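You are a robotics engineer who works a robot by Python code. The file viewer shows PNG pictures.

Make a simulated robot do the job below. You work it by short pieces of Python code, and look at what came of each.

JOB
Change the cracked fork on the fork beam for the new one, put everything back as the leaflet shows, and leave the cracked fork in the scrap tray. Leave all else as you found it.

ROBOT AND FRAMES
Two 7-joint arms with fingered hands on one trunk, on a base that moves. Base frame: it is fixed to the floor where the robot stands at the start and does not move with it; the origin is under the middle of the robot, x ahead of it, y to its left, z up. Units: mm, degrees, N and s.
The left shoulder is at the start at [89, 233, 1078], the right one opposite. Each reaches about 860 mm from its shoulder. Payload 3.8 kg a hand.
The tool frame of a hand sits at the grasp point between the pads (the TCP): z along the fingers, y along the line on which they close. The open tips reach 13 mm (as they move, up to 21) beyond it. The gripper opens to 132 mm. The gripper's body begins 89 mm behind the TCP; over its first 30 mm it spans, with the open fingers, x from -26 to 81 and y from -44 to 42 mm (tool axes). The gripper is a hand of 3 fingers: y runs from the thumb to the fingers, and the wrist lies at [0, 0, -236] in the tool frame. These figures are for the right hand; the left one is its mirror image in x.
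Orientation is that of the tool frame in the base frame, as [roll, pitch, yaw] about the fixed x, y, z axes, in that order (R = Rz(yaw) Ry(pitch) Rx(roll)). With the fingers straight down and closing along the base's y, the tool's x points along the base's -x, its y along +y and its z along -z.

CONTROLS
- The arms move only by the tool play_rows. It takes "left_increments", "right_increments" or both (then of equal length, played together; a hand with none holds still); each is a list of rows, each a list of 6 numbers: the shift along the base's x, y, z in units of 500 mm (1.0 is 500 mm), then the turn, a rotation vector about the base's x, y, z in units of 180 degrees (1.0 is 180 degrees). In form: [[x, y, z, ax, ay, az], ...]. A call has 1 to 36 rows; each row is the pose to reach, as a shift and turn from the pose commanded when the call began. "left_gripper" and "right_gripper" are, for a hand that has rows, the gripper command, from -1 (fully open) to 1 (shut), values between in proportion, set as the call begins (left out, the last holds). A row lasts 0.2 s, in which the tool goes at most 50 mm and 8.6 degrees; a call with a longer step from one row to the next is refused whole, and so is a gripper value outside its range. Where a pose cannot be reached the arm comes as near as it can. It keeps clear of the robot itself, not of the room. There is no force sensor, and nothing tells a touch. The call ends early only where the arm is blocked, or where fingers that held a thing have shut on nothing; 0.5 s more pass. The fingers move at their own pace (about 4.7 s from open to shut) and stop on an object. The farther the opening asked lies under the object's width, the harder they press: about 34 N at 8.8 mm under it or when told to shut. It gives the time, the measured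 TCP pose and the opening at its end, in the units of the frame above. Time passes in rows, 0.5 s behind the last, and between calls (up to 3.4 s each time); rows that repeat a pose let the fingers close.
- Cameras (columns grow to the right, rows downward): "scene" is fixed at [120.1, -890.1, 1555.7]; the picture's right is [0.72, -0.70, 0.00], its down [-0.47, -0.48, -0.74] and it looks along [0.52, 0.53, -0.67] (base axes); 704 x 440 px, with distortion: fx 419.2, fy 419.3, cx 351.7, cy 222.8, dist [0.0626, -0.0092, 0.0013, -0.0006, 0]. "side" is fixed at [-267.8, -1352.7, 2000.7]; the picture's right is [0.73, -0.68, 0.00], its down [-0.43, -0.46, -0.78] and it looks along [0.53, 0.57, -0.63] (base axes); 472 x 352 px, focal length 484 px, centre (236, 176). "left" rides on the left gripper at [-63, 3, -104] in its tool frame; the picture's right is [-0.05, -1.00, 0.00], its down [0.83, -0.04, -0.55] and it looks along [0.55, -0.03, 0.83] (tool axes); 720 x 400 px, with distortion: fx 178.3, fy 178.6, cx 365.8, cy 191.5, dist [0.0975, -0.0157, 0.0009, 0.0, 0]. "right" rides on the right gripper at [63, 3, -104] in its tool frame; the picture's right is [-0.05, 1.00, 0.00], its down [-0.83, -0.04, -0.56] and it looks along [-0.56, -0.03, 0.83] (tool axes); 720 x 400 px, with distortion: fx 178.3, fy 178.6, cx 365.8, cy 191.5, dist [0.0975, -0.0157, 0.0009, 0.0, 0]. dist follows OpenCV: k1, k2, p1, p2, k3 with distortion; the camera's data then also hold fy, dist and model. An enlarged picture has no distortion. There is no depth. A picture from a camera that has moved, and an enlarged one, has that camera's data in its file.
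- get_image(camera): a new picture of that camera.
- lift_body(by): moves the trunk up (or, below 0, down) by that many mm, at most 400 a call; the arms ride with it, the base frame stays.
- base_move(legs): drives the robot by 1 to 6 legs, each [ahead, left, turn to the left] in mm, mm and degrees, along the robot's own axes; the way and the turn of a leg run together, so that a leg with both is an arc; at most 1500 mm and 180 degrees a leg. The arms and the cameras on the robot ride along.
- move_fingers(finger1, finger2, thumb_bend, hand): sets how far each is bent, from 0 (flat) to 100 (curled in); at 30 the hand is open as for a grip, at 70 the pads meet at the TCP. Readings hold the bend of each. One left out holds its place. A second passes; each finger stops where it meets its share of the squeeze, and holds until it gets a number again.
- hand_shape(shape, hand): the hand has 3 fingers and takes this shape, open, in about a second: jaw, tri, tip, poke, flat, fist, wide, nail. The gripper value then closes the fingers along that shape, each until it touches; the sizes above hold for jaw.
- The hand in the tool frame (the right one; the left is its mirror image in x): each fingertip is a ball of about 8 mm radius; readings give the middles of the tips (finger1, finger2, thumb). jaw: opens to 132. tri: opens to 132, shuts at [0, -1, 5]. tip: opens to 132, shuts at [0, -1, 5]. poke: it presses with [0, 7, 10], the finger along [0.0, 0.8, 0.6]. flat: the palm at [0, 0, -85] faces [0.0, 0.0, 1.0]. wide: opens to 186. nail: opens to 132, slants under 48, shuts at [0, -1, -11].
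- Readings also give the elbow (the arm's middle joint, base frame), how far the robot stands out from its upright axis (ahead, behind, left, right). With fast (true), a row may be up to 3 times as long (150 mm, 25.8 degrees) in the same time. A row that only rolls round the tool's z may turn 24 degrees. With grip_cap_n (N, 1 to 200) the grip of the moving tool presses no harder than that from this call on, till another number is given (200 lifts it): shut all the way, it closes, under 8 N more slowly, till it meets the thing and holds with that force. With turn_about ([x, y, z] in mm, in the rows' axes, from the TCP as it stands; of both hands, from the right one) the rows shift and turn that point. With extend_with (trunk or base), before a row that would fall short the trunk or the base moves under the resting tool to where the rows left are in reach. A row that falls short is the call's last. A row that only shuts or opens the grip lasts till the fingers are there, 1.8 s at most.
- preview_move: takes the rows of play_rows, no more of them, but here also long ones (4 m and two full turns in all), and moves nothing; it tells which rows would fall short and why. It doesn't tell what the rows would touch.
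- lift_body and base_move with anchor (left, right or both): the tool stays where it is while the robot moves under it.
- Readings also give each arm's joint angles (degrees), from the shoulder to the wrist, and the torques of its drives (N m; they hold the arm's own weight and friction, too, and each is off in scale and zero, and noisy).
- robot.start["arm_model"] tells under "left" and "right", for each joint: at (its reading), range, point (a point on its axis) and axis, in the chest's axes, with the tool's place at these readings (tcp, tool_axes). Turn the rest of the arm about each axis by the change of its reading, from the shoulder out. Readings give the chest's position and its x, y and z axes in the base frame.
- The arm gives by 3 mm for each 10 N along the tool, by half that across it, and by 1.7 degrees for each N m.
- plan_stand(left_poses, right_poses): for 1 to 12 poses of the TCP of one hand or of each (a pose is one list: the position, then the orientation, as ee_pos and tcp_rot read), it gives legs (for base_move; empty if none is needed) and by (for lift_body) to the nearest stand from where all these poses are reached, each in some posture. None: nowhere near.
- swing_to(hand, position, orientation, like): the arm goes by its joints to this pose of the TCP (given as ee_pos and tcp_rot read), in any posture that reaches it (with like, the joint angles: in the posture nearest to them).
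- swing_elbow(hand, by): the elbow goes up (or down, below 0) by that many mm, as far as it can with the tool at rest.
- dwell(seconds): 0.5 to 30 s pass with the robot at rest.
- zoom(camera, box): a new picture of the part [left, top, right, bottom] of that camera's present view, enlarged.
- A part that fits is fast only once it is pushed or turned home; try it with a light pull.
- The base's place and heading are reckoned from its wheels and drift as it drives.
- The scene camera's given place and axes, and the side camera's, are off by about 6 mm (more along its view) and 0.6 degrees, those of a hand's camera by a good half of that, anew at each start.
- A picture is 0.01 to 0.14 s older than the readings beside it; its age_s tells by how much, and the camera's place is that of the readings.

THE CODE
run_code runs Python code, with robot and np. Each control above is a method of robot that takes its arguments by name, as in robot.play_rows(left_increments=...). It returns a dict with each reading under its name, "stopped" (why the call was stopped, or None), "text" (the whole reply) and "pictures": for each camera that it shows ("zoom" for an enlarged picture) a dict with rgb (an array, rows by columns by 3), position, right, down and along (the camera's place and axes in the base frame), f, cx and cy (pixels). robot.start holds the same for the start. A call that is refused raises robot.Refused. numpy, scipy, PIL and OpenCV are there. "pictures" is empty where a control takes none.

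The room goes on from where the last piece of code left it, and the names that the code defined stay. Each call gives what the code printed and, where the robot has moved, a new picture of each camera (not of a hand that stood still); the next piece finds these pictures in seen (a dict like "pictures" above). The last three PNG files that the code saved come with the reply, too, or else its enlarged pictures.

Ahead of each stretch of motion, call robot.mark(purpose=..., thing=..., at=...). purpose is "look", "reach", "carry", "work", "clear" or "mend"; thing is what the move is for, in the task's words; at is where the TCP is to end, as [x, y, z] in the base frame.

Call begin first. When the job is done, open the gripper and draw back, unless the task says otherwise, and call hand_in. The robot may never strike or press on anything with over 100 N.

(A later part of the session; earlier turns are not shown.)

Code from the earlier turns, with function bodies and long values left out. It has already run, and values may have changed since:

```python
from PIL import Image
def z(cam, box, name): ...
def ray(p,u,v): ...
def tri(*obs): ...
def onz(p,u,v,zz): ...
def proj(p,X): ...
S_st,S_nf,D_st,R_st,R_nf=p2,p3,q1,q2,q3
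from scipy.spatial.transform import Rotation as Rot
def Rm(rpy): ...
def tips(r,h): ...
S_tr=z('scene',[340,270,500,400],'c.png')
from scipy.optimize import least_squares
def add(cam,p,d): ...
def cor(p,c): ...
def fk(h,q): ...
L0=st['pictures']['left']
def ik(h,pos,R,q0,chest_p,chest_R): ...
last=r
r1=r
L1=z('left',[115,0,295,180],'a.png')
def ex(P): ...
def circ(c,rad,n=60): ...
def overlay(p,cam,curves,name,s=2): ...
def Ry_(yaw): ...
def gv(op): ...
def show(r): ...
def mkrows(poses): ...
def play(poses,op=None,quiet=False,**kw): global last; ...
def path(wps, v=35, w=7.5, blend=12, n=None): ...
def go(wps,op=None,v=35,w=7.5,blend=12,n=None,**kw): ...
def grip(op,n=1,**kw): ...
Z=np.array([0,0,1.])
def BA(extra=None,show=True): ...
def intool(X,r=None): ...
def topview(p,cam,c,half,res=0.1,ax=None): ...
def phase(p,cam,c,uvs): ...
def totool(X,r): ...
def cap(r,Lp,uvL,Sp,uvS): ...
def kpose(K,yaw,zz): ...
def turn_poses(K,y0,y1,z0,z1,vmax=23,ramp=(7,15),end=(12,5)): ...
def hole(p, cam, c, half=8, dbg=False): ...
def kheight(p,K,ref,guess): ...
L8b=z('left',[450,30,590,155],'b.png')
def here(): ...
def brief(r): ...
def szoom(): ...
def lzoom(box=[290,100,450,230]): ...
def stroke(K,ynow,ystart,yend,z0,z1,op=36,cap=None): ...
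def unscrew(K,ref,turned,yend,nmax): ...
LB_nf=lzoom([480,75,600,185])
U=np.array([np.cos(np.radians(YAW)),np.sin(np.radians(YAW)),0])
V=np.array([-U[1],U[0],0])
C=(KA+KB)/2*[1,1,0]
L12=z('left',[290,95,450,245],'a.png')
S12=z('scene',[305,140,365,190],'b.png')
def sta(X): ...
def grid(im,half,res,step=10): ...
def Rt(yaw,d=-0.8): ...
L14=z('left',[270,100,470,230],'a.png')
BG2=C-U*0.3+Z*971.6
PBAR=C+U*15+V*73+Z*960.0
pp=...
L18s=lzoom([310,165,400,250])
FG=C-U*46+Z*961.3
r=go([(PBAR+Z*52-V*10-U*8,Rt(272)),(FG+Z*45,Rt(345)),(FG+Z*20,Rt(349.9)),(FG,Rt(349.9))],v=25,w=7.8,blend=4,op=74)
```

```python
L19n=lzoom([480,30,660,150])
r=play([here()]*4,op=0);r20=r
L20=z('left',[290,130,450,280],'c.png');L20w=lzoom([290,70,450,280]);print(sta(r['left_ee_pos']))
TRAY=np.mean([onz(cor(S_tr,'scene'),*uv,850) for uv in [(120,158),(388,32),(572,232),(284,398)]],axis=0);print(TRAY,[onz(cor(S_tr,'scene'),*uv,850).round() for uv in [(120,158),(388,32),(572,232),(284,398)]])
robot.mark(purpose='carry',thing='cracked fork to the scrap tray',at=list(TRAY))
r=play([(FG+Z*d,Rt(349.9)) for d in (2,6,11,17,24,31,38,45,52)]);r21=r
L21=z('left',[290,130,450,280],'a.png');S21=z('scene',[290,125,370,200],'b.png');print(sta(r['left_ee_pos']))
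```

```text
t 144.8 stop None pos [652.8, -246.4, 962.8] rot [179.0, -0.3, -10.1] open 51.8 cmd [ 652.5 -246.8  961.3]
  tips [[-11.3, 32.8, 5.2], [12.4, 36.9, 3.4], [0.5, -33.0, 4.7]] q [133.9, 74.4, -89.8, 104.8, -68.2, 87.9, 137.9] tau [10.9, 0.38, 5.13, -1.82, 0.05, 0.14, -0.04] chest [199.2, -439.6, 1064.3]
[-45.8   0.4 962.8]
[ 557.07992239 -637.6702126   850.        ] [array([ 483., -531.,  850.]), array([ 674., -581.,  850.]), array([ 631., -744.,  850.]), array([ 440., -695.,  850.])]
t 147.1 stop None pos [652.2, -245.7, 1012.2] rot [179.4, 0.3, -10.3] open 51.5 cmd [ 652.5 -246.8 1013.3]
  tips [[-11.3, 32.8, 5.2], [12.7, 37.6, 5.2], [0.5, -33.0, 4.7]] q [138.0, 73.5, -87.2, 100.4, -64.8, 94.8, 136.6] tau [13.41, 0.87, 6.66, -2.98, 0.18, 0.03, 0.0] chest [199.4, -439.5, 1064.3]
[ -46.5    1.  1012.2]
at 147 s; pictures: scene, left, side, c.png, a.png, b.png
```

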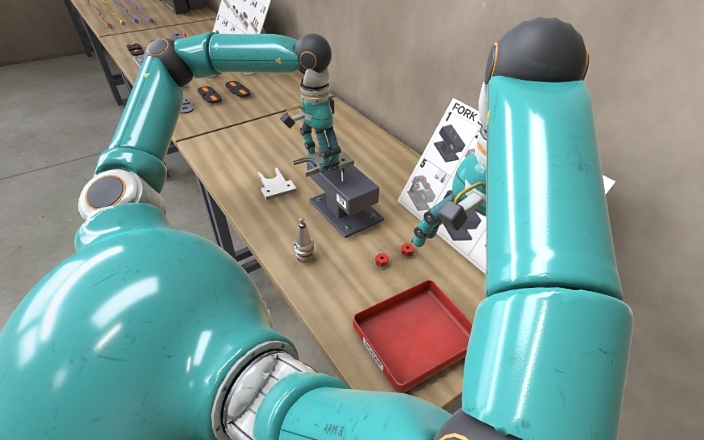

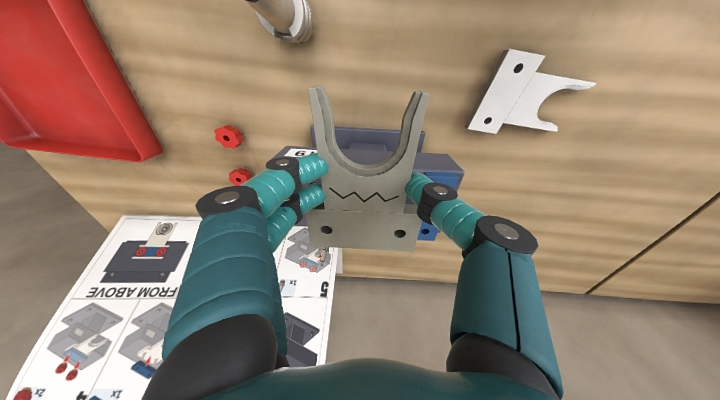

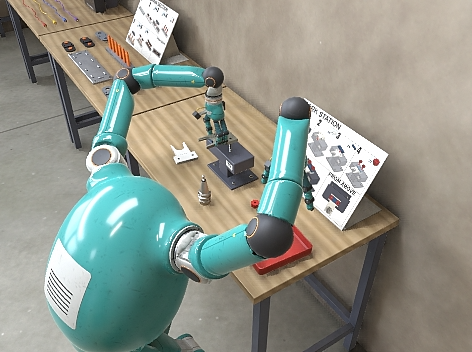

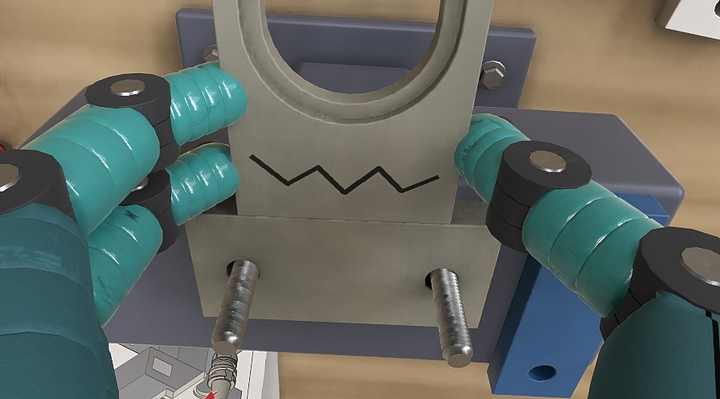

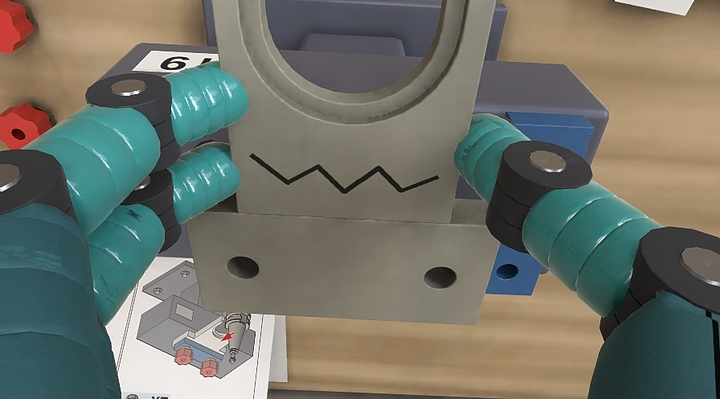

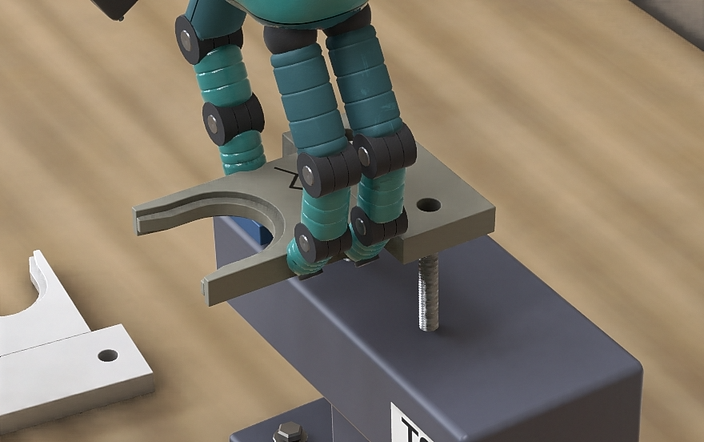

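```python
Rt_=z('right',[360,75,480,190],'c.png');Rf=robot.get_image(camera='right')['pictures']['right']
cs=[tri((cor(S_tr,'scene'),*a),(cor(Rf,'right'),*b)) for a,b in zip([(123,158),(388,34),(569,232),(284,395)],[(469,101),(433,181),(372,170),(392,85)])];print(cs)
TC=np.mean([c[0] for c in cs],axis=0)
PT=np.array([TC[0]+15,TC[1]+3,838.])
pp=path([([640,-340,1018],Rt(332)),([600,-520,950],Rt(280)),(PT+Z*55,Rt(256)),(PT+Z*6,Rt(255))],v=36,w=7.8,blend=10)+[(PT+Z*d,Rt(255)) for d in (2,0)]
print(PT,robot.preview_move(left_increments=mkrows(pp))['text'])
if np.linalg.norm(TC-TRAY)<10:
    robot.mark(purpose='carry',thing='cracked fork to the scrap tray',at=list(PT))
    r=play(pp);r22=r
    z('scene',[340,270,500,400],'b.png');z('right',[360,75,480,190],'c.png')
```

```text
[(array([ 472.6, -545.2,  872.5]), [1.4, 1.4]), (array([ 650.9, -591.6,  877.7]), [2.2, 2.2]), (array([ 614. , -746.2,  870.4]), [1.3, 1.3]), (array([ 433.3, -698.8,  867.6]), [0.1, 0.1])]
[ 557.7  -642.45  838.  ] every row is in reach
left fingertips at the last pose, as now bent (base frame): [[529.0, -622.0, 834.0], [519.0, -644.0, 834.0], [589.0, -651.0, 834.0]]
at 147 s; pictures: scene, side, c.png
```

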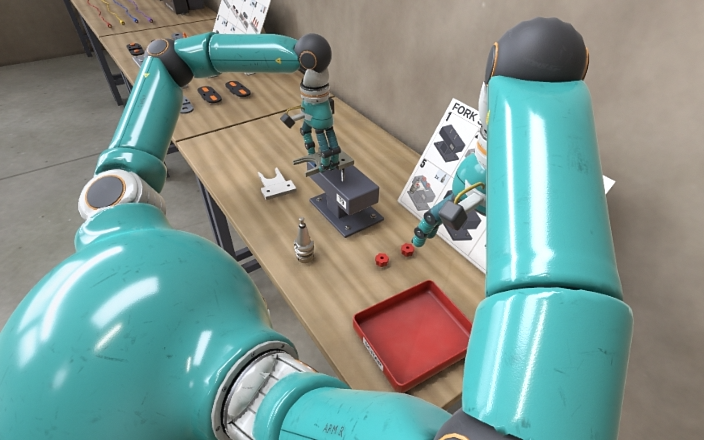

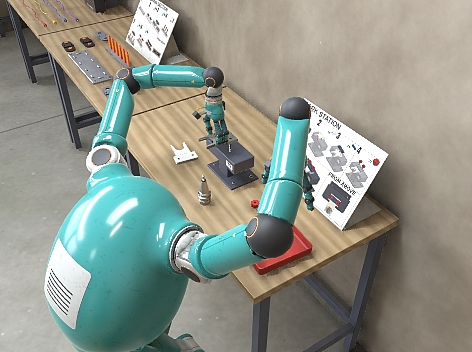

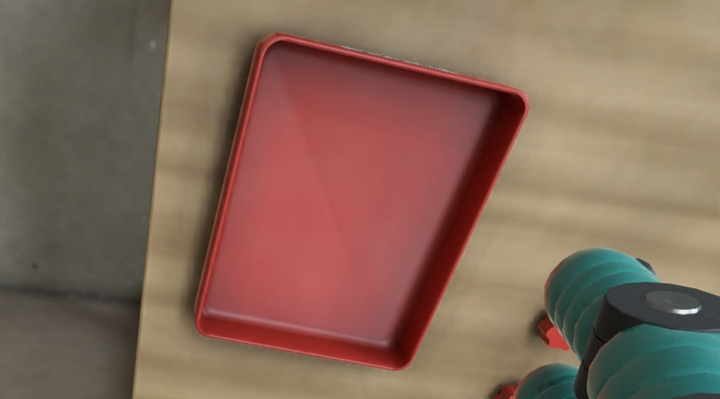

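```python
Lf1=cor(r1['pictures']['left'],'left') if 'left' in r1['pictures'] else None
if Lf1 is None:
    Lf1=dict(L0);Lf1.update({k:L1[k] for k in('position','right','down','along')});Lf1=cor(Lf1,'left')
Sx=cor(S_tr,'scene');Rx=cor(Rt_,'right')
print(tri((Sx,126,158),(Rx,524,94),(Lf1,427,192)),tri((Sx,388,36),(Rx,408,367),(Lf1,482,96)),tri((Sx,567,232),(Rx,199,332),(Lf1,577,125)))
print(tri((Sx,126,158),(Lf1,427,192)),tri((Sx,388,36),(Lf1,482,96)),tri((Sx,567,232),(Lf1,577,125)))
b=onz(Sx,285,420,821.5);print(b,[proj(Sx,b+Z*h).round() for h in(30,35,40,50)])
for zz in(852,857,862): print(zz,np.mean([onz(Sx,*uv,zz) for uv in [(126,158),(388,36),(567,232),(284,395)]],0),np.mean([onz(Rx,*uv,zz) for uv in [(524,94),(408,367),(199,332),(268,36)]],0))
```

```text
(array([ 480.5, -535.5,  851.1]), [4.1, 4.5, 1.3]) (array([ 670.1, -579.5,  846.9]), [4.0, 0.6, 3.5]) (array([ 627.1, -742.2,  852.1]), [0.4, 0.5, 0.0])
(array([ 483.4, -534.2,  853.1]), [1.0, 1.0]) (array([ 670.3, -579.6,  846.9]), [3.7, 3.7]) (array([ 627.3, -742.3,  852.2]), [0.2, 0.2])
[ 443.9549361  -695.39544224  821.5       ] [array([290., 392.]), array([291., 387.]), array([292., 382.]), array([293., 373.])]
852 [ 555.61641055 -638.75416891  852.        ] [ 551.29905398 -638.87491891  852.        ]
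857 [ 552.5403374  -640.53501482  857.        ] [ 549.60028849 -640.11585811  857.        ]
862 [ 549.46426426 -642.31586074  862.        ] [ 547.901523   -641.35679731  862.        ]
at 147 s; pictures: none, as the robot has not moved
```

```python
PT=np.array([570,-635,838.])
pp=path([([640,-340,1018],Rt(332)),([605,-520,950],Rt(280)),(PT+Z*58,Rt(256)),(PT+Z*6,Rt(255))],v=36,w=7.8,blend=10)+[(PT+Z*d,Rt(255)) for d in (2,0)]
robot.mark(purpose='carry',thing='cracked fork to the scrap tray',at=list(PT))
r=play(pp);r22=r
z('scene',[340,270,500,400],'b.png');z('right',[360,75,480,190],'c.png')
```

```text
t 150.9 stop None pos [568.3, -633.4, 839.3] rot [179.2, 0.2, -104.8] open 51.5 cmd [ 570. -635.  838.]
  tips [[-11.3, 32.8, 5.2], [12.7, 37.6, 5.2], [0.5, -33.0, 4.7]] q [129.2, 8.6, -85.0, 71.3, -78.2, 82.0, 74.4] tau [14.9, 5.02, 6.17, -1.95, 0.06, -0.1, 0.04] chest [200.1, -437.6, 1064.3]
at 151 s; pictures: scene, left, side, b.png, c.png
```

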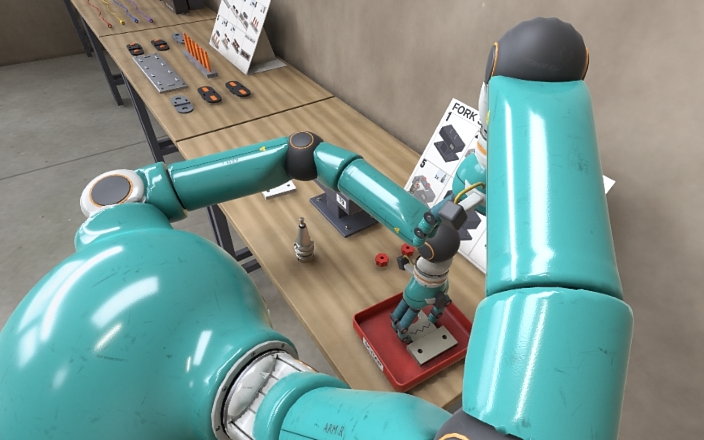

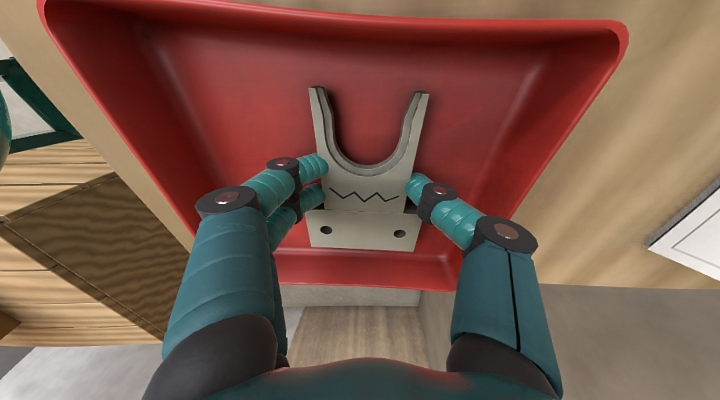

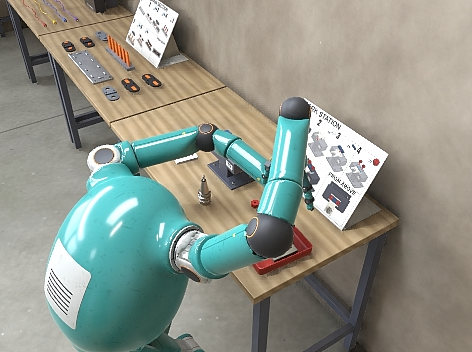

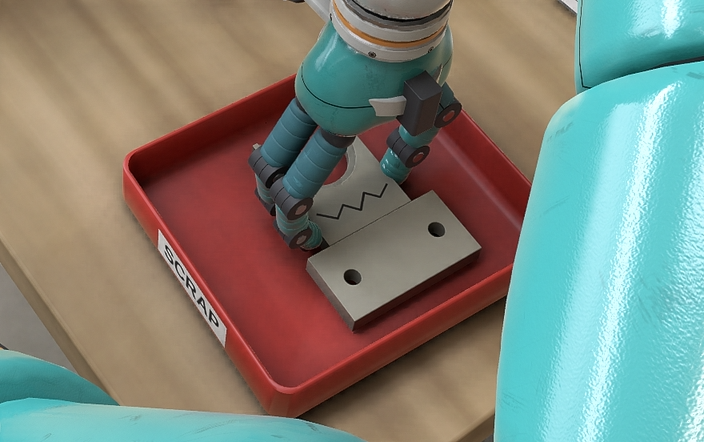

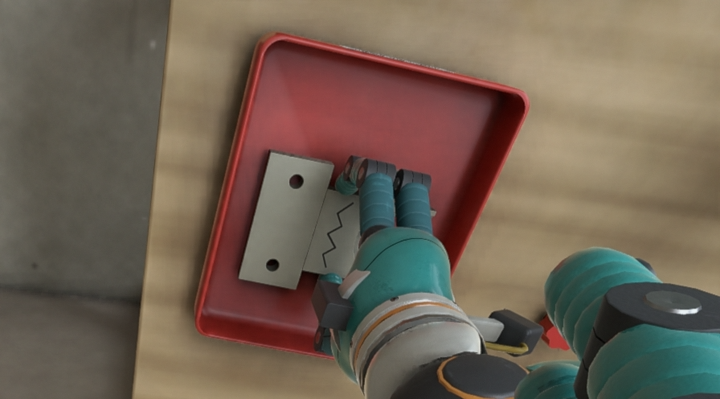

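```python
Image.fromarray(L19n['rgb']).save('a.png');Image.fromarray(LB_nf['rgb']).save('b.png');Image.fromarray(L18s['rgb']).save('c.png')
print(last['left_elbow'])
```

```text
[538.2, -340.7, 1115.0]
at 151 s; pictures: a.png, b.png, c.png
```

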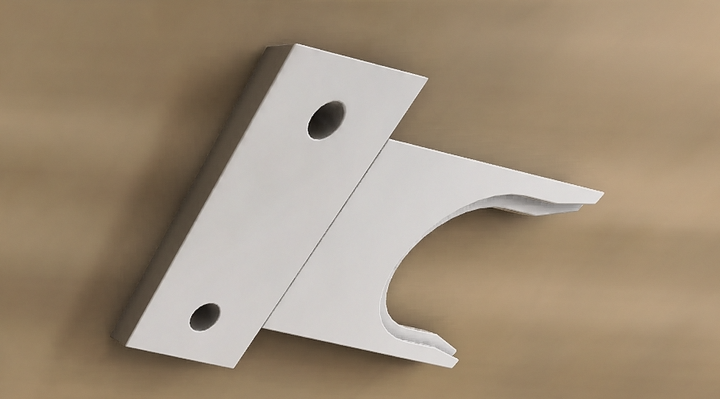

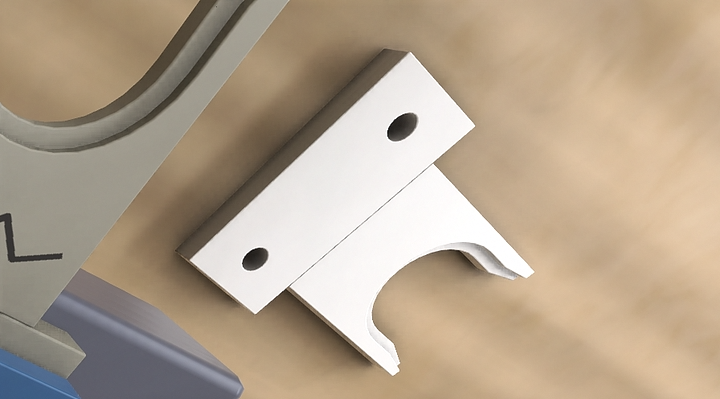

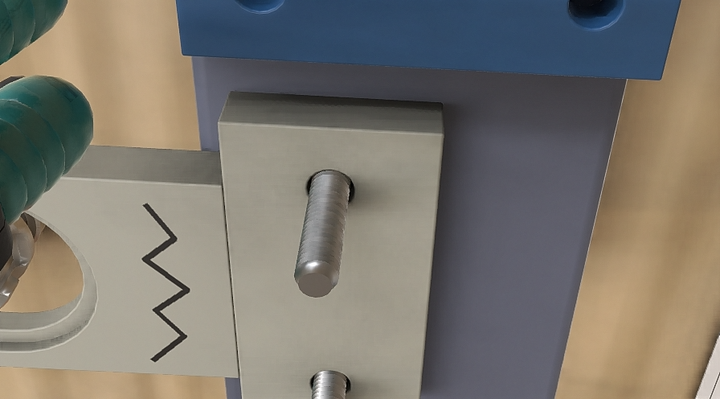

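```python
add('left',L19n,dict(nh1=(326.5,120),nh2=(205,317),nc1=(428,78),nc2=(296,43),nc3=(125,346),nc4=(234,368)))
add('left',LB_nf,dict(nh1=(402,127),nh2=(255.5,259),nc1=(475,125),nc2=(411,52),nc3=(188,260),nc4=(255,314)))
add('left',L8b,dict(nh1=(375,114.5),nh2=(252,270.5),nc1=(452,102),nc2=(367,35),nc3=(185,280),nc4=(264,327)))
add('left',L12,dict(sA=(370,144),sB=(351,366)));add('scene',S12,dict(sA=(302,138),sB=(422,240)))
add('left',L14,dict(sB=(196,293),sA=(511,307)));add('left',L18s,dict(sA=(315,285)));add('left',L20,dict(sB=(223,351),sA=(459,361)))
def ex(P):
    g=[['kA','kB'],['sA','sB'],['barFA','barFB','barRB'],['ofFA','ofFB','ofRA','ofRB'],['boltFA','boltFB'],['nh1','nh2','nc1','nc2','nc3','nc4']]
    return [(P[a][2]-P[l[0]][2])/0.2 for l in g for a in l[1:] if a in P]+list((P['sA']-P['kA'])[:2]/0.1)+list((P['sB']-P['kB'])[:2]/0.1)+[(np.linalg.norm(P['nh1']-P['nh2'])-np.linalg.norm(P['sA']-P['sB']))/0.1]
P=BA(ex);print()
NC=(P['nh1']+P['nh2'])/2;d=P['nc4']+P['nc3']-P['nc1']-P['nc2'];NY=np.degrees(np.arctan2(d[1],d[0]))+270;print(NC,NY,np.linalg.norm(P['sA']-P['sB']))
```

```text
cost 48.05940267364674 362 {'scene': array([ 0.12, -1.8 ,  1.94,  0.32,  0.49, -0.2 ]), 'side': array([-3.83,  0.6 , -0.51,  0.09, -0.05, -0.14]), 'right': array([-3.04, -2.3 ,  0.96,  0.18, -0.52,  0.02]), 'left': array([-0.75, -0.39,  0.78, -0.02, -0.27, -0.04]), 'right0': array([ 3.39, -0.21,  0.64,  0.4 , -0.68,  0.13])}
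[[-0.05  0.05  0.05 -0.01 -0.03  0.01]
 [ 0.12  0.19 -0.11 -0.05  0.03  0.  ]
 [ 0.05 -0.04  0.02  0.01  0.02 -0.01]
 [-0.28 -0.01  0.1  -0.02 -0.07 -0.02]
 [ 0.05  0.13 -0.01 -0.07  0.03  0.05]
 [ 0.16 -0.28  0.1   0.05  0.03 -0.01]
 [-0.04 -0.07 -0.02  0.03 -0.01 -0.04]
 [ 0.09 -0.34 -0.07  0.13 -0.02  0.04]
 [ 0.04  0.4   0.07 -0.07  0.01 -0.01]
 [-0.04  0.03 -0.01 -0.01 -0.01  0.  ]
 [-0.11 -0.06 -0.11  0.01 -0.01 -0.03]]
barFA [ 691.5 -208.4  972.4]; barFB [ 675.7 -296.9  972.5]; barRB [ 704.  -302.   972.4]; boltFA [ 699.  -182.8  835. ]; boltFB [ 672.9 -322.8  834.9]; kA [ 703.1 -225.4  995.1]; kB [ 692.5 -284.7  995.1]; nc1 [611.  -31.9 832.2]; nc2 [597.4 -73.4 832.1]; nc2b [598.  -72.4 820.2]; nc3 [ 683.1 -101.6  832.1]; nc4 [696.6 -59.7 832.1]; nh1 [618.2 -57.1 832.1]; nh2 [675.6 -75.8 832.1]; ofFA [ 684.5 -207.2  962.6]; ofFB [ 668.5 -295.5  962.7]; ofFBb [ 668.9 -295.   951.3]; ofRA [ 727.3 -214.7  962.6]; ofRB [ 711.3 -303.5  962.6]; ps [ 622.8 -241.6 1039.6]; sA [ 703.1 -225.3  989.2]; sB [ 692.5 -284.7  989.4]; t4 [-0.1  0.2  0.1]; t5 [0.  0.1 0.1]; t6 [-0.   0.1  0.1]; t7 [-0.  -0.1  0.1]; t8 [ 0.2  0.3 -0.2]; t9 [-0.2  0.3 -0. ]; 
[646.88999033 -66.43238371 832.13485577] 251.8890200266591 60.31840064492719
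at 151 s; pictures: none, as the robot has not moved
```

```python
KA=P['kA'].copy();KB=P['kB'].copy();C=(KA+KB)/2*[1,1,0];refA=hole(S_st,'scene',KA)[0];refB=hole(S_st,'scene',KB)[0]
robot.mark(purpose='clear',thing='cracked fork in the scrap tray',at=list(PT+Z*60))
r=play([(PT-Z*1.5,Rt(255))]*4,op=74)
NG=NC-46*Ry_(NY)[:,0];NG[2]=833.3
robot.mark(purpose='reach',thing='new fork',at=list(NG))
pp=path([(PT+Z*62,Rt(255)),([600,-430,1005],Rt(254)),([615,-170,1005],Rt(253)),(NG+Z*90,Rt(NY)),(NG+Z*6,Rt(NY))],v=44,blend=12)+[(NG+Z*d,Rt(NY)) for d in (2,0)]
r=play(pp);r23=r
L23=z('left',[290,130,450,280],'a.png');S23=z('scene',[245,145,315,205],'b.png');z('scene',[340,270,500,400],'c.png')
q=cor(L23,'left');print(proj(q,P['nh1']),proj(q,P['nh2']),intool(P['nh1']),intool(P['nh2']))
```

```text
t 152.1 stop None pos [571.3, -633.4, 837.3] rot [179.3, 0.1, -104.8] open 75.8 cmd [ 570.  -635.   836.5]
  tips [[-11.8, 45.0, 5.6], [11.6, 45.8, 5.7], [0.3, -49.8, 3.8]] q [129.0, 8.5, -85.0, 71.0, -78.3, 81.8, 74.2] tau [14.23, 4.62, 5.98, -1.69, 0.16, 0.11, -0.02] chest [199.9, -437.6, 1064.3]
t 156.8 stop None pos [661.2, -19.6, 835.5] rot [179.5, 0.0, -108.0] open 75.5 cmd [661.2 -22.7 833.3]
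  tips [[-11.8, 45.0, 5.6], [11.6, 45.8, 5.7], [0.2, -46.8, 3.3]] q [104.4, 94.4, -83.2, 97.3, -79.4, 78.8, 8.2] tau [9.94, 5.56, 6.8, -1.28, 0.03, -0.06, 0.09] chest [199.7, -437.8, 1063.3]
[248.67209357 270.48120992] [443.7570278 279.7385476] [48.92814415 29.25745464  3.61596707] [ 48.9964156  -31.04087009   3.09901404]
at 157 s; pictures: scene, left, side, a.png, b.png, c.png
```

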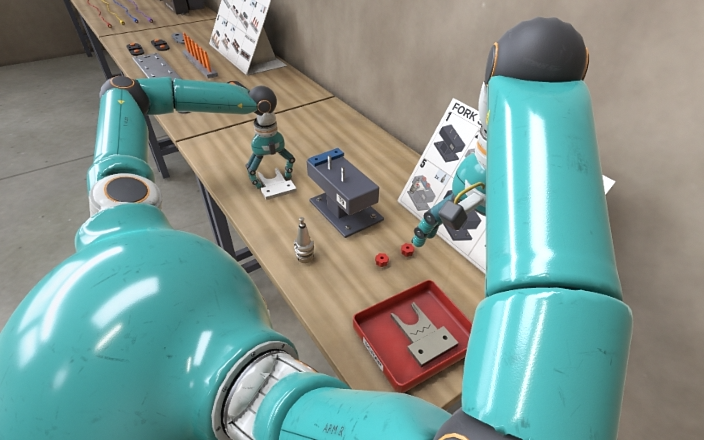

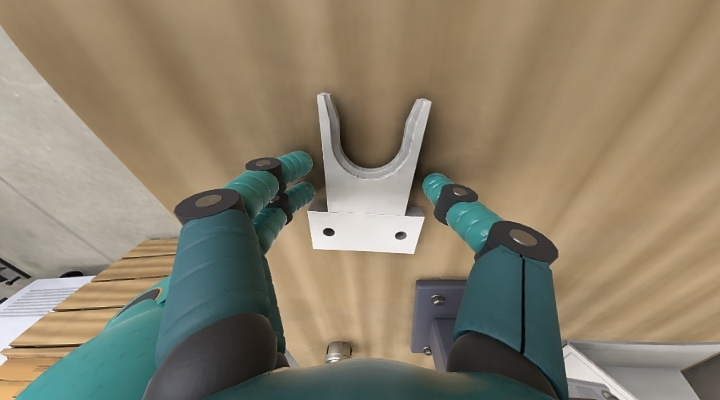

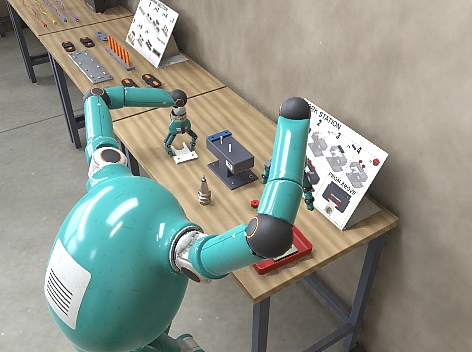

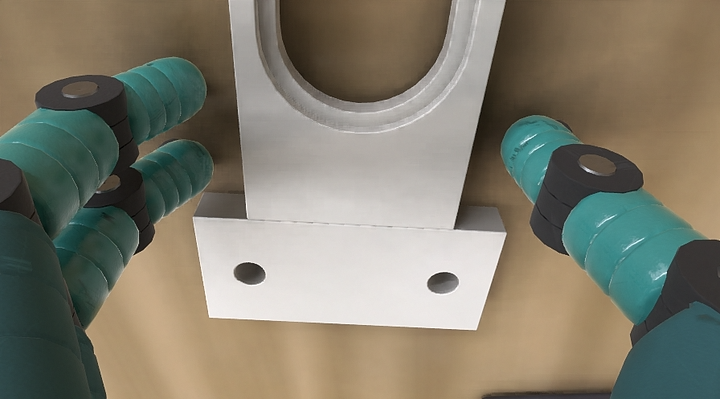

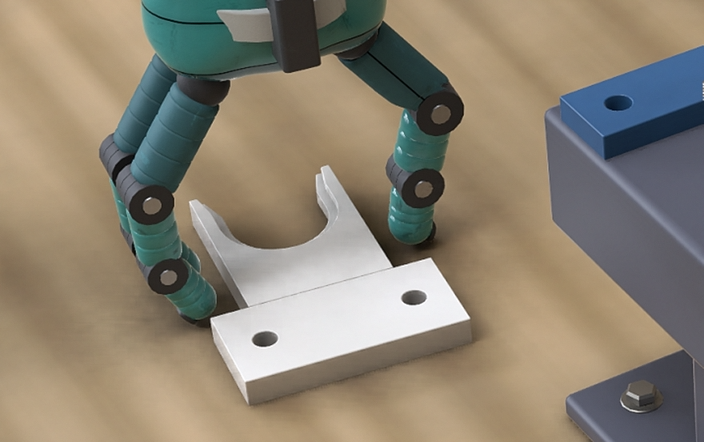

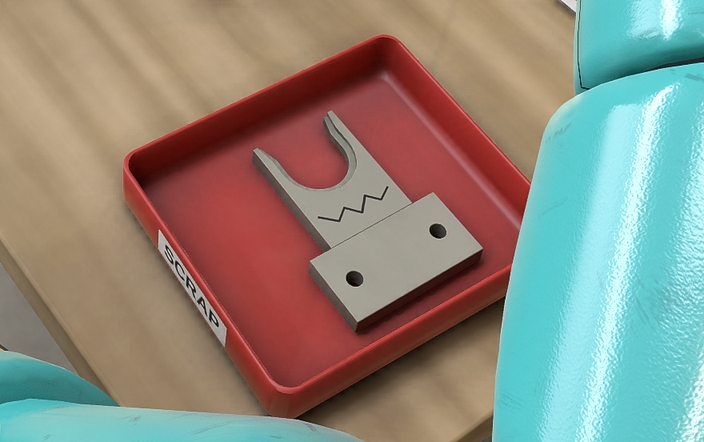

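```python
NG2=NG+2.5*Ry_(NY)[:,0];NG2[2]=830.8
r=play([(NG2,Rt(NY,-2.6))]*6,op=0,grip_cap_n=20);r24=r
L24=z('left',[290,130,450,280],'a.png');S24=z('scene',[245,145,315,205],'b.png')
q=cor(L24,'left');print(proj(q,P['nh1']),proj(q,P['nh2']),intool(P['nh1']),intool(P['nh2']),tips(r,'left').round(1))
```

```text
t 158.5 stop None pos [661.9, -24.3, 834.3] rot [178.2, 0.0, -107.9] open 53.5 cmd [660.4 -25.1 830.8]
  tips [[-12.1, 27.6, 5.4], [12.0, 32.0, 4.4], [0.1, -39.8, 4.1]] q [104.6, 93.3, -83.2, 96.6, -79.4, 80.1, 8.6] tau [7.55, 4.44, 4.59, -1.33, 0.18, 0.59, 0.02] chest [199.5, -438.0, 1063.3]
[246.75066014 262.06546017] [444.2166178  274.02081609] [44.61960857 31.40053995  3.1483815 ] [ 44.79312416 -28.87032537   1.26355995] [[639.2  -4.3 829.8]
 [627.6 -25.8 830.9]
 [699.6 -36.6 829. ]]
at 158 s; pictures: scene, left, side, a.png, b.png
```

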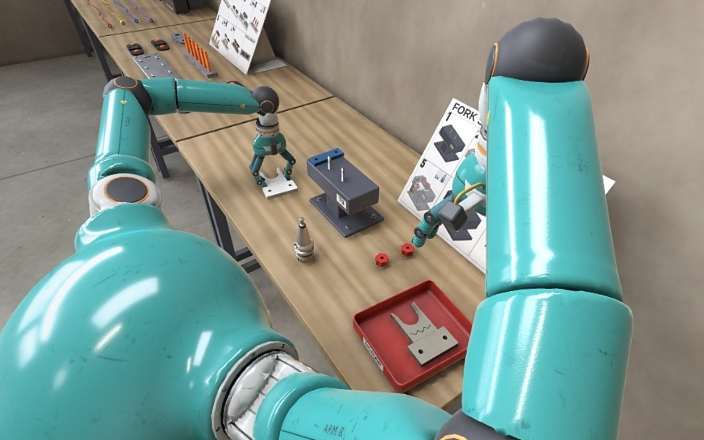

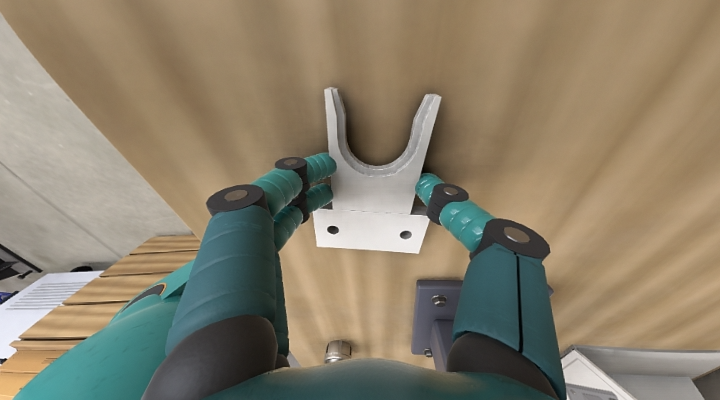

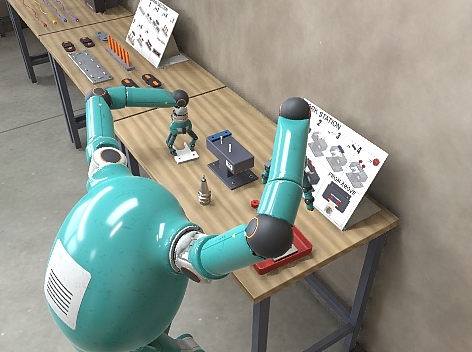

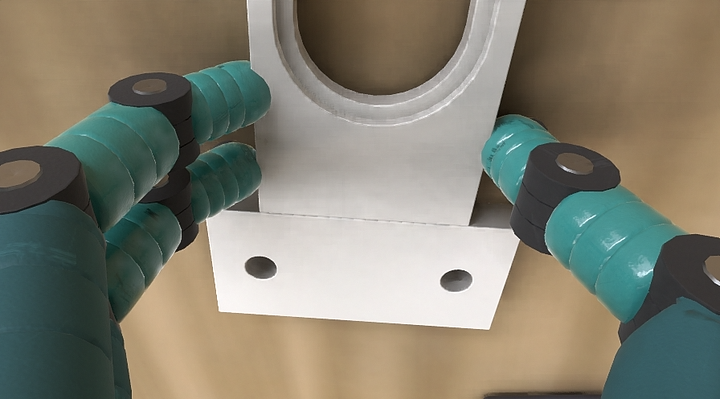

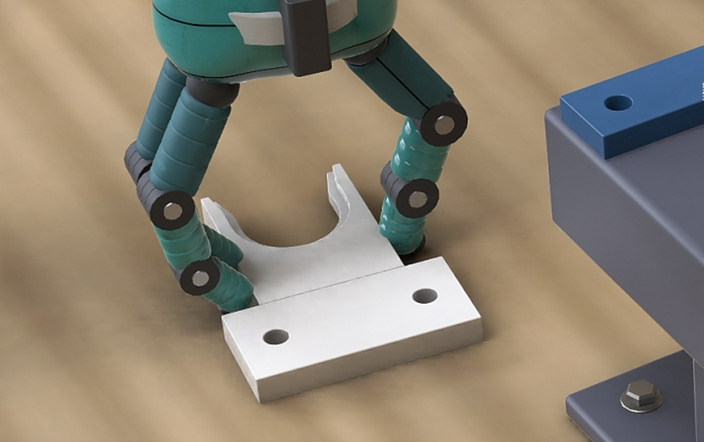

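```python
robot.mark(purpose='carry',thing='new fork onto the studs',at=list(FG))
r=play([(NG2+Z*d,Rt(NY,-2.2)) for d in (3,7,13,20)]);r25=r
L25=z('left',[290,130,450,280],'a.png');S25=z('scene',[245,145,315,205],'b.png');L25w=z('left',[290,70,450,280],'c.png')
```

```text
t 159.8 stop None pos [660.2, -24.3, 851.4] rot [177.8, 0.3, -108.0] open 51.6 cmd [660.4 -25.1 850.8]
  tips [[-12.0, 27.2, 5.3], [11.9, 31.1, 5.3], [-0.4, -39.4, 4.1]] q [106.0, 93.8, -82.1, 96.8, -79.0, 83.1, 8.9] tau [10.21, 5.51, 6.72, -1.52, 0.09, -0.1, -0.01] chest [199.8, -437.8, 1063.3]
at 160 s; pictures: scene, left, side, a.png, b.png, c.png
```

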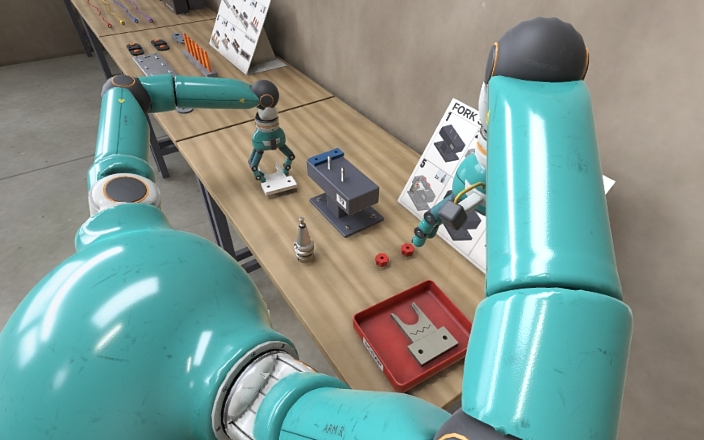

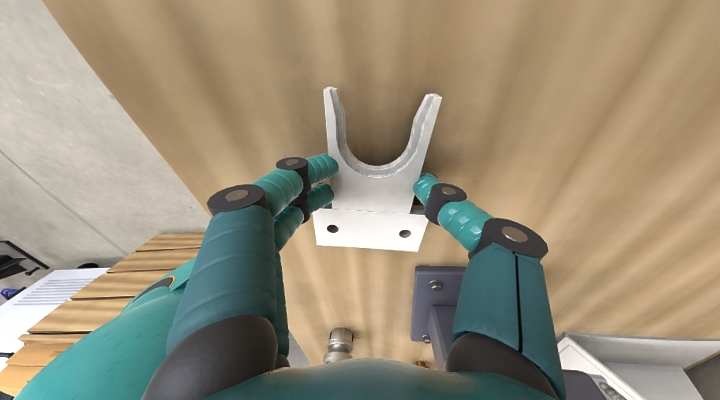

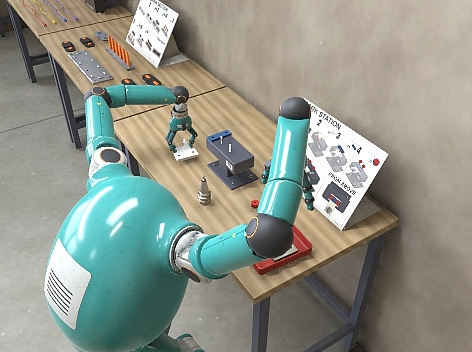

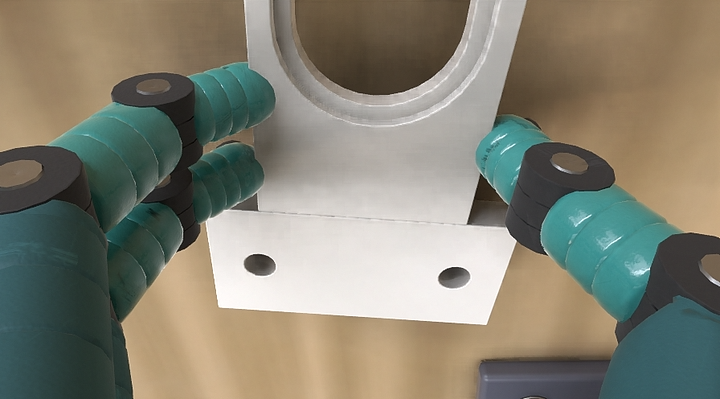

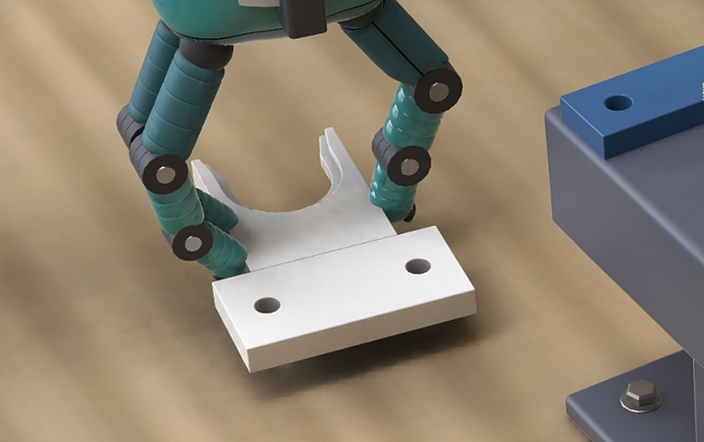

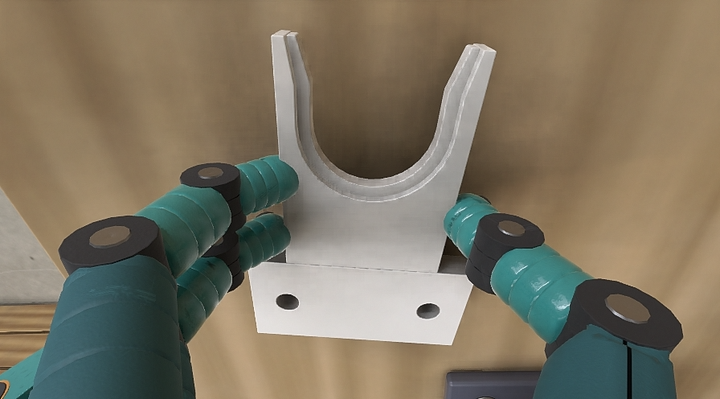

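```python
Rn=Ry_(NY)
print([((onz(cor(L19n,'left'),*uv,832.1)-NC)@Rn).round(1) for uv in [(604,193),(452,367),(389,139),(262,327)]],[((P[n]-NC)@Rn).round(1) for n in('nc1','nc2','nc3','nc4')])
FM=dict(h1=(0,30,0),h2=(0,-30,0),f1=(-22,45,0),r1=(22,45,0),r2=(22,-45,0),f2=(-22,-45,0),t1=(-106,30,0),t2=(-106,-30,0),s1=(-22,30,0),s2=(-22,-30,0))
def fitpose(model,views,r,x0=(45,0,3,0,0,0)):
    def f(x):
        R=Rot.from_rotvec(np.radians(x[3:])).as_matrix()
        return np.concatenate([proj(cor(p,c),totool(x[:3]+R@np.array(model[n],float),r))-uv for p,c,d in views for n,uv in d.items()])
    s=least_squares(f,np.array(x0,float));return s.x.round(2),np.abs(s.fun).max().round(1)
vL=(L25,'left',dict(h1=(259.5,264.5),h2=(454,277),f1=(205,209),r1=(218,307),r2=(486,325)))
vS=(S25,'scene',dict(h1=(267,305),h2=(418,266),f1=(212,283),r1=(248,349),r2=(476,289),f2=(435,226)))
print(fitpose(FM,[vL],r25),fitpose(FM,[vS],r25),fitpose(FM,[vL,vS],r25))
print('before',fitpose(FM,[(L24,'left',dict(h1=(260.5,267.5),h2=(456,280.5),f1=(206,210),r1=(219,312),r2=(489,330))),(S24,'scene',dict(h1=(275,337),h2=(425,296),f1=(222,315),r1=(257,380),r2=(482,316),f2=(442,257)))],r24))
L26=z('left',[290,130,450,280],'a.png')
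Image.fromarray(np.clip(128+2*(L26['rgb'].astype(int)-L25['rgb']),0,255).astype('u1')).save('b.png')
```

```text
[array([-100.4,   29. ,    0. ]), array([-100.3,  -29.7,    0. ]), array([-22.3,  29.2,   0. ]), array([-22.1, -29.9,   0. ])] [array([-21.6,  44.9,  -0.1]), array([22. , 44.9, -0. ]), array([ 22.2, -45.3,   0. ]), array([-21.8, -45.2,   0. ])]
(array([48.54, -3.02,  3.  ,  0.99, -2.1 ,  1.05]), np.float64(1.1)) (array([48.73, -2.42,  1.19,  1.26, -1.13, -0.01]), np.float64(0.9)) (array([47.6 , -2.84,  2.2 ,  1.51, -1.71,  0.42]), np.float64(2.9))
before (array([46.55, -2.92,  1.52,  1.85, -0.07,  0.53]), np.float64(2.0))
at 160 s; pictures: a.png, b.png
```

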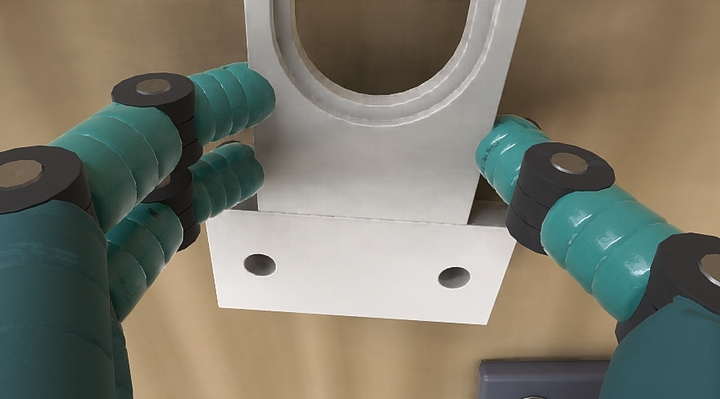

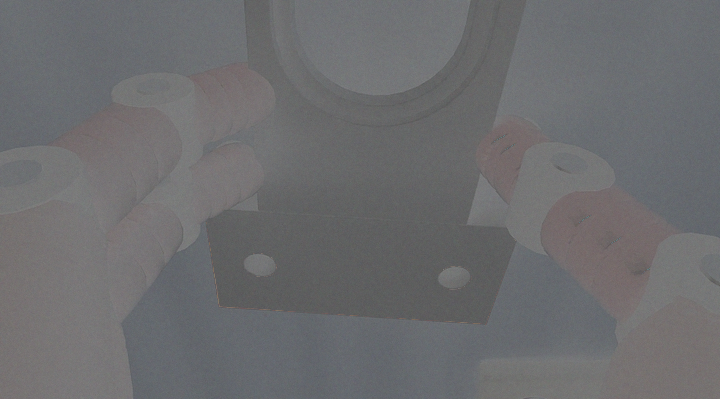

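```python
FM['t1']=(-100.3,29.4,0);FM['t2']=(-100.3,-29.4,0);FM['s1']=(-22,29.5,0);FM['s2']=(-22,-29.5,0)
xh,e=fitpose(FM,[vL,vS,(L25w,'left',dict(t1=(272,36),t2=(496,51)))],r25);print(xh,e)
def tcp_for(x,pos,yaw):
    R=Ry_(yaw)@Rot.from_rotvec(np.radians(x[3:])).as_matrix().T
    return np.array(pos)-R@x[:3],R
T,R=tcp_for(xh,C+Z*1005.5,349.9);print(T,Rot.from_matrix(R).as_euler('xyz',degrees=True))
Rz=lambda a:Rm([0,0,a])
r=go([([652,-40,985],Rz(-72)@R),([648,-110,1030],Rz(-45)@R),(T+Z*24,R),(T,R)],v=26,w=7,blend=8);r27=r
L27=z('left',[290,130,450,280],'a.png');S27=z('scene',[295,130,365,190],'b.png');L27w=lzoom([290,70,450,280]);R27=z('right',[590,170,700,250],'c.png')
```

```text
[48.04 -2.83  2.25  1.54 -1.59  0.56] 2.5
[ 649.9233337  -249.8104527  1006.49826645] [178.45185981  -1.58225544  -9.51855129]
t 163.8 stop None pos [650.8, -248.5, 1006.9] rot [178.6, -1.4, -9.8] open 51.6 cmd [ 649.9 -249.8 1006.5]
  tips [[-12.0, 27.2, 5.3], [11.9, 31.1, 5.3], [-0.4, -39.4, 4.1]] q [130.9, 74.3, -78.1, 102.9, -68.1, 96.2, 139.8] tau [12.56, 1.86, 6.85, -2.26, 0.14, -0.19, -0.03] chest [199.7, -437.8, 1063.5]
at 164 s; pictures: scene, left, side, a.png, b.png, c.png
```

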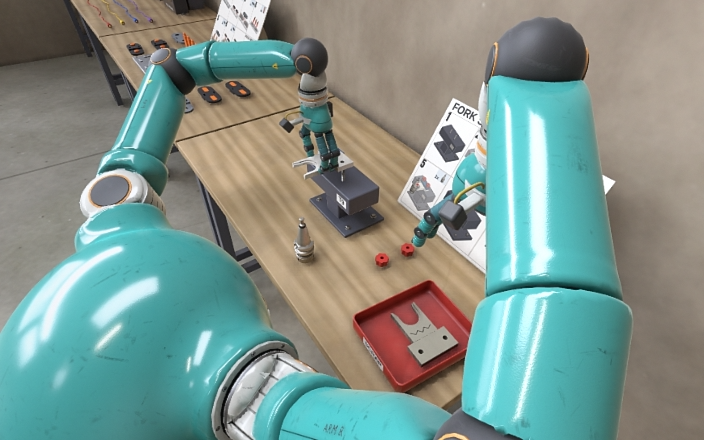

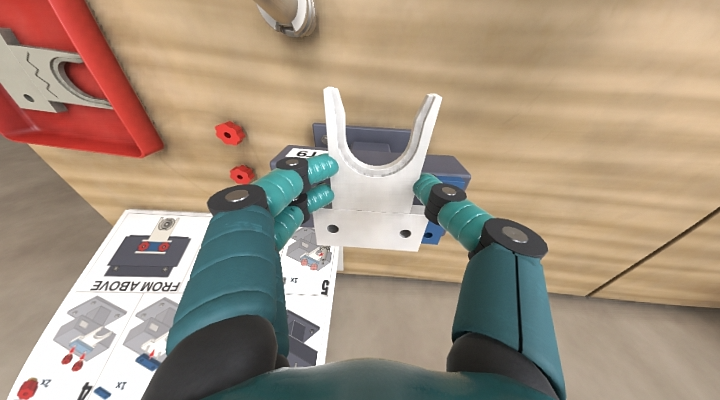

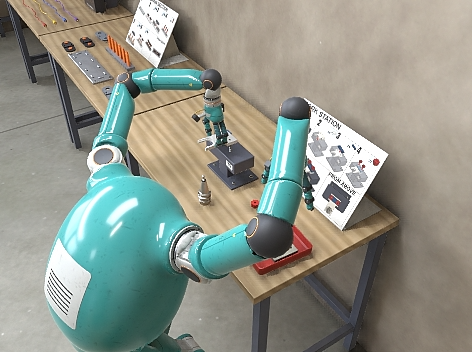

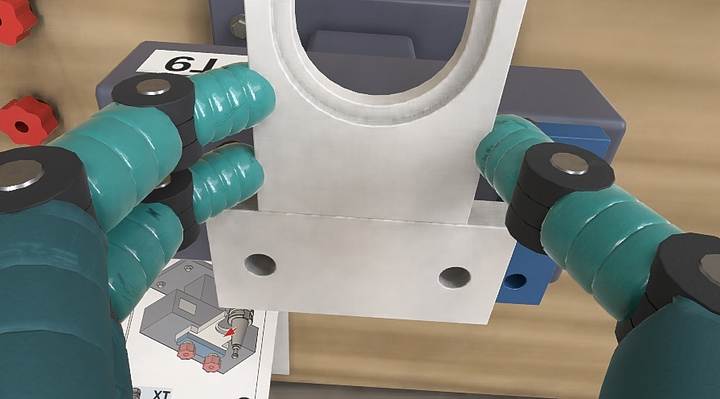

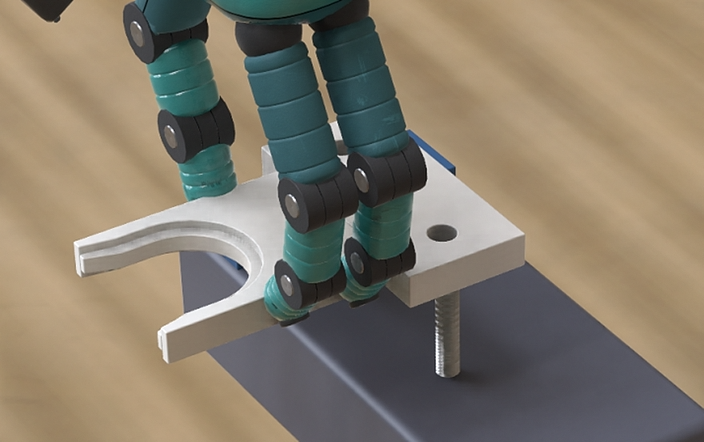

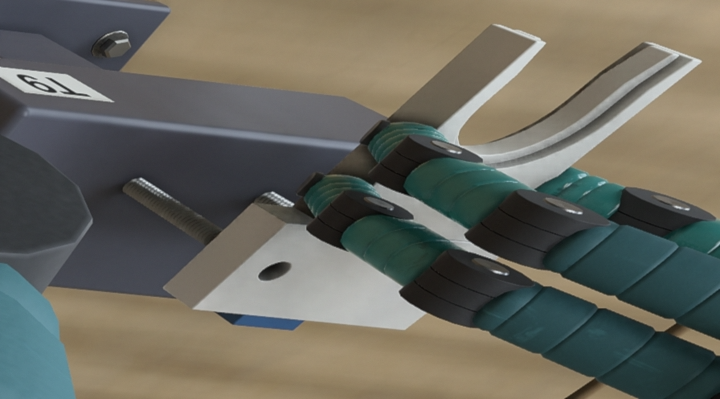

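```python
vL=(L27,'left',dict(h1=(260.5,264.5),h2=(454.5,277),f1=(205,209),r1=(218.5,306.5),r2=(487,324.5)))
vS=(S27,'scene',dict(h1=(441.5,233),f1=(410,277),r1=(525,234),f2=(261,147),t1=(167,330),t2=(74,241)))
for vs in([vL],[vS],[vL,vS]):
    x,e=fitpose(FM,vs,r27);Rr=Rot.from_rotvec(np.radians(x[3:])).as_matrix()
    print(x,e,[sta(totool(x[:3]+Rr@FM[n],r27)) for n in('h1','h2','t1','t2')])
print(sta(tri((cor(L27,'left'),260.5,264.5),(cor(S27,'scene'),441.5,233))[0]),sta(tri((cor(R27,'right'),275,271),(cor(L27,'left'),260.5,264.5),(cor(S27,'scene'),441.5,233))[0]))
cs=[circ([*K[:2],zz],4) for K in(KA,KB) for zz in(951.2,1006)]+[np.array([[*K[:2],951],[*K[:2],1006]]) for K in(KA,KB)]
overlay(S27,'scene',cs,'a.png');overlay(R27,'right',cs,'b.png');overlay(L27,'left',cs,'c.png')
```

```text
[45.91 -4.09  2.92  1.22 -2.59  0.66] 0.9 [array([  -1.7,  -27.6, 1005.1]), array([  -1.3,   32.4, 1004.9]), array([-102. ,  -26.3, 1007.2]), array([-101.5,   32.5, 1007. ])]
[47.36 -4.58  4.57  1.56 -2.18  0.09] 0.6 [array([   0.1,  -27.1, 1003.3]), array([  -0.1,   32.9, 1003.5]), array([-100.2,  -26.8, 1004.7]), array([-100.4,   32. , 1004.8])]
[46.87 -3.85  3.88  1.68 -2.12  0.07] 1.8 [array([  -0.4,  -27.8, 1003.9]), array([  -0.6,   32.2, 1004.2]), array([-100.7,  -27.6, 1005.2]), array([-100.9,   31.2, 1005.5])]
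[  -0.6  -28.  1004. ] [  -1.8  -28.  1004.7]
at 164 s; pictures: a.png, b.png, c.png
```

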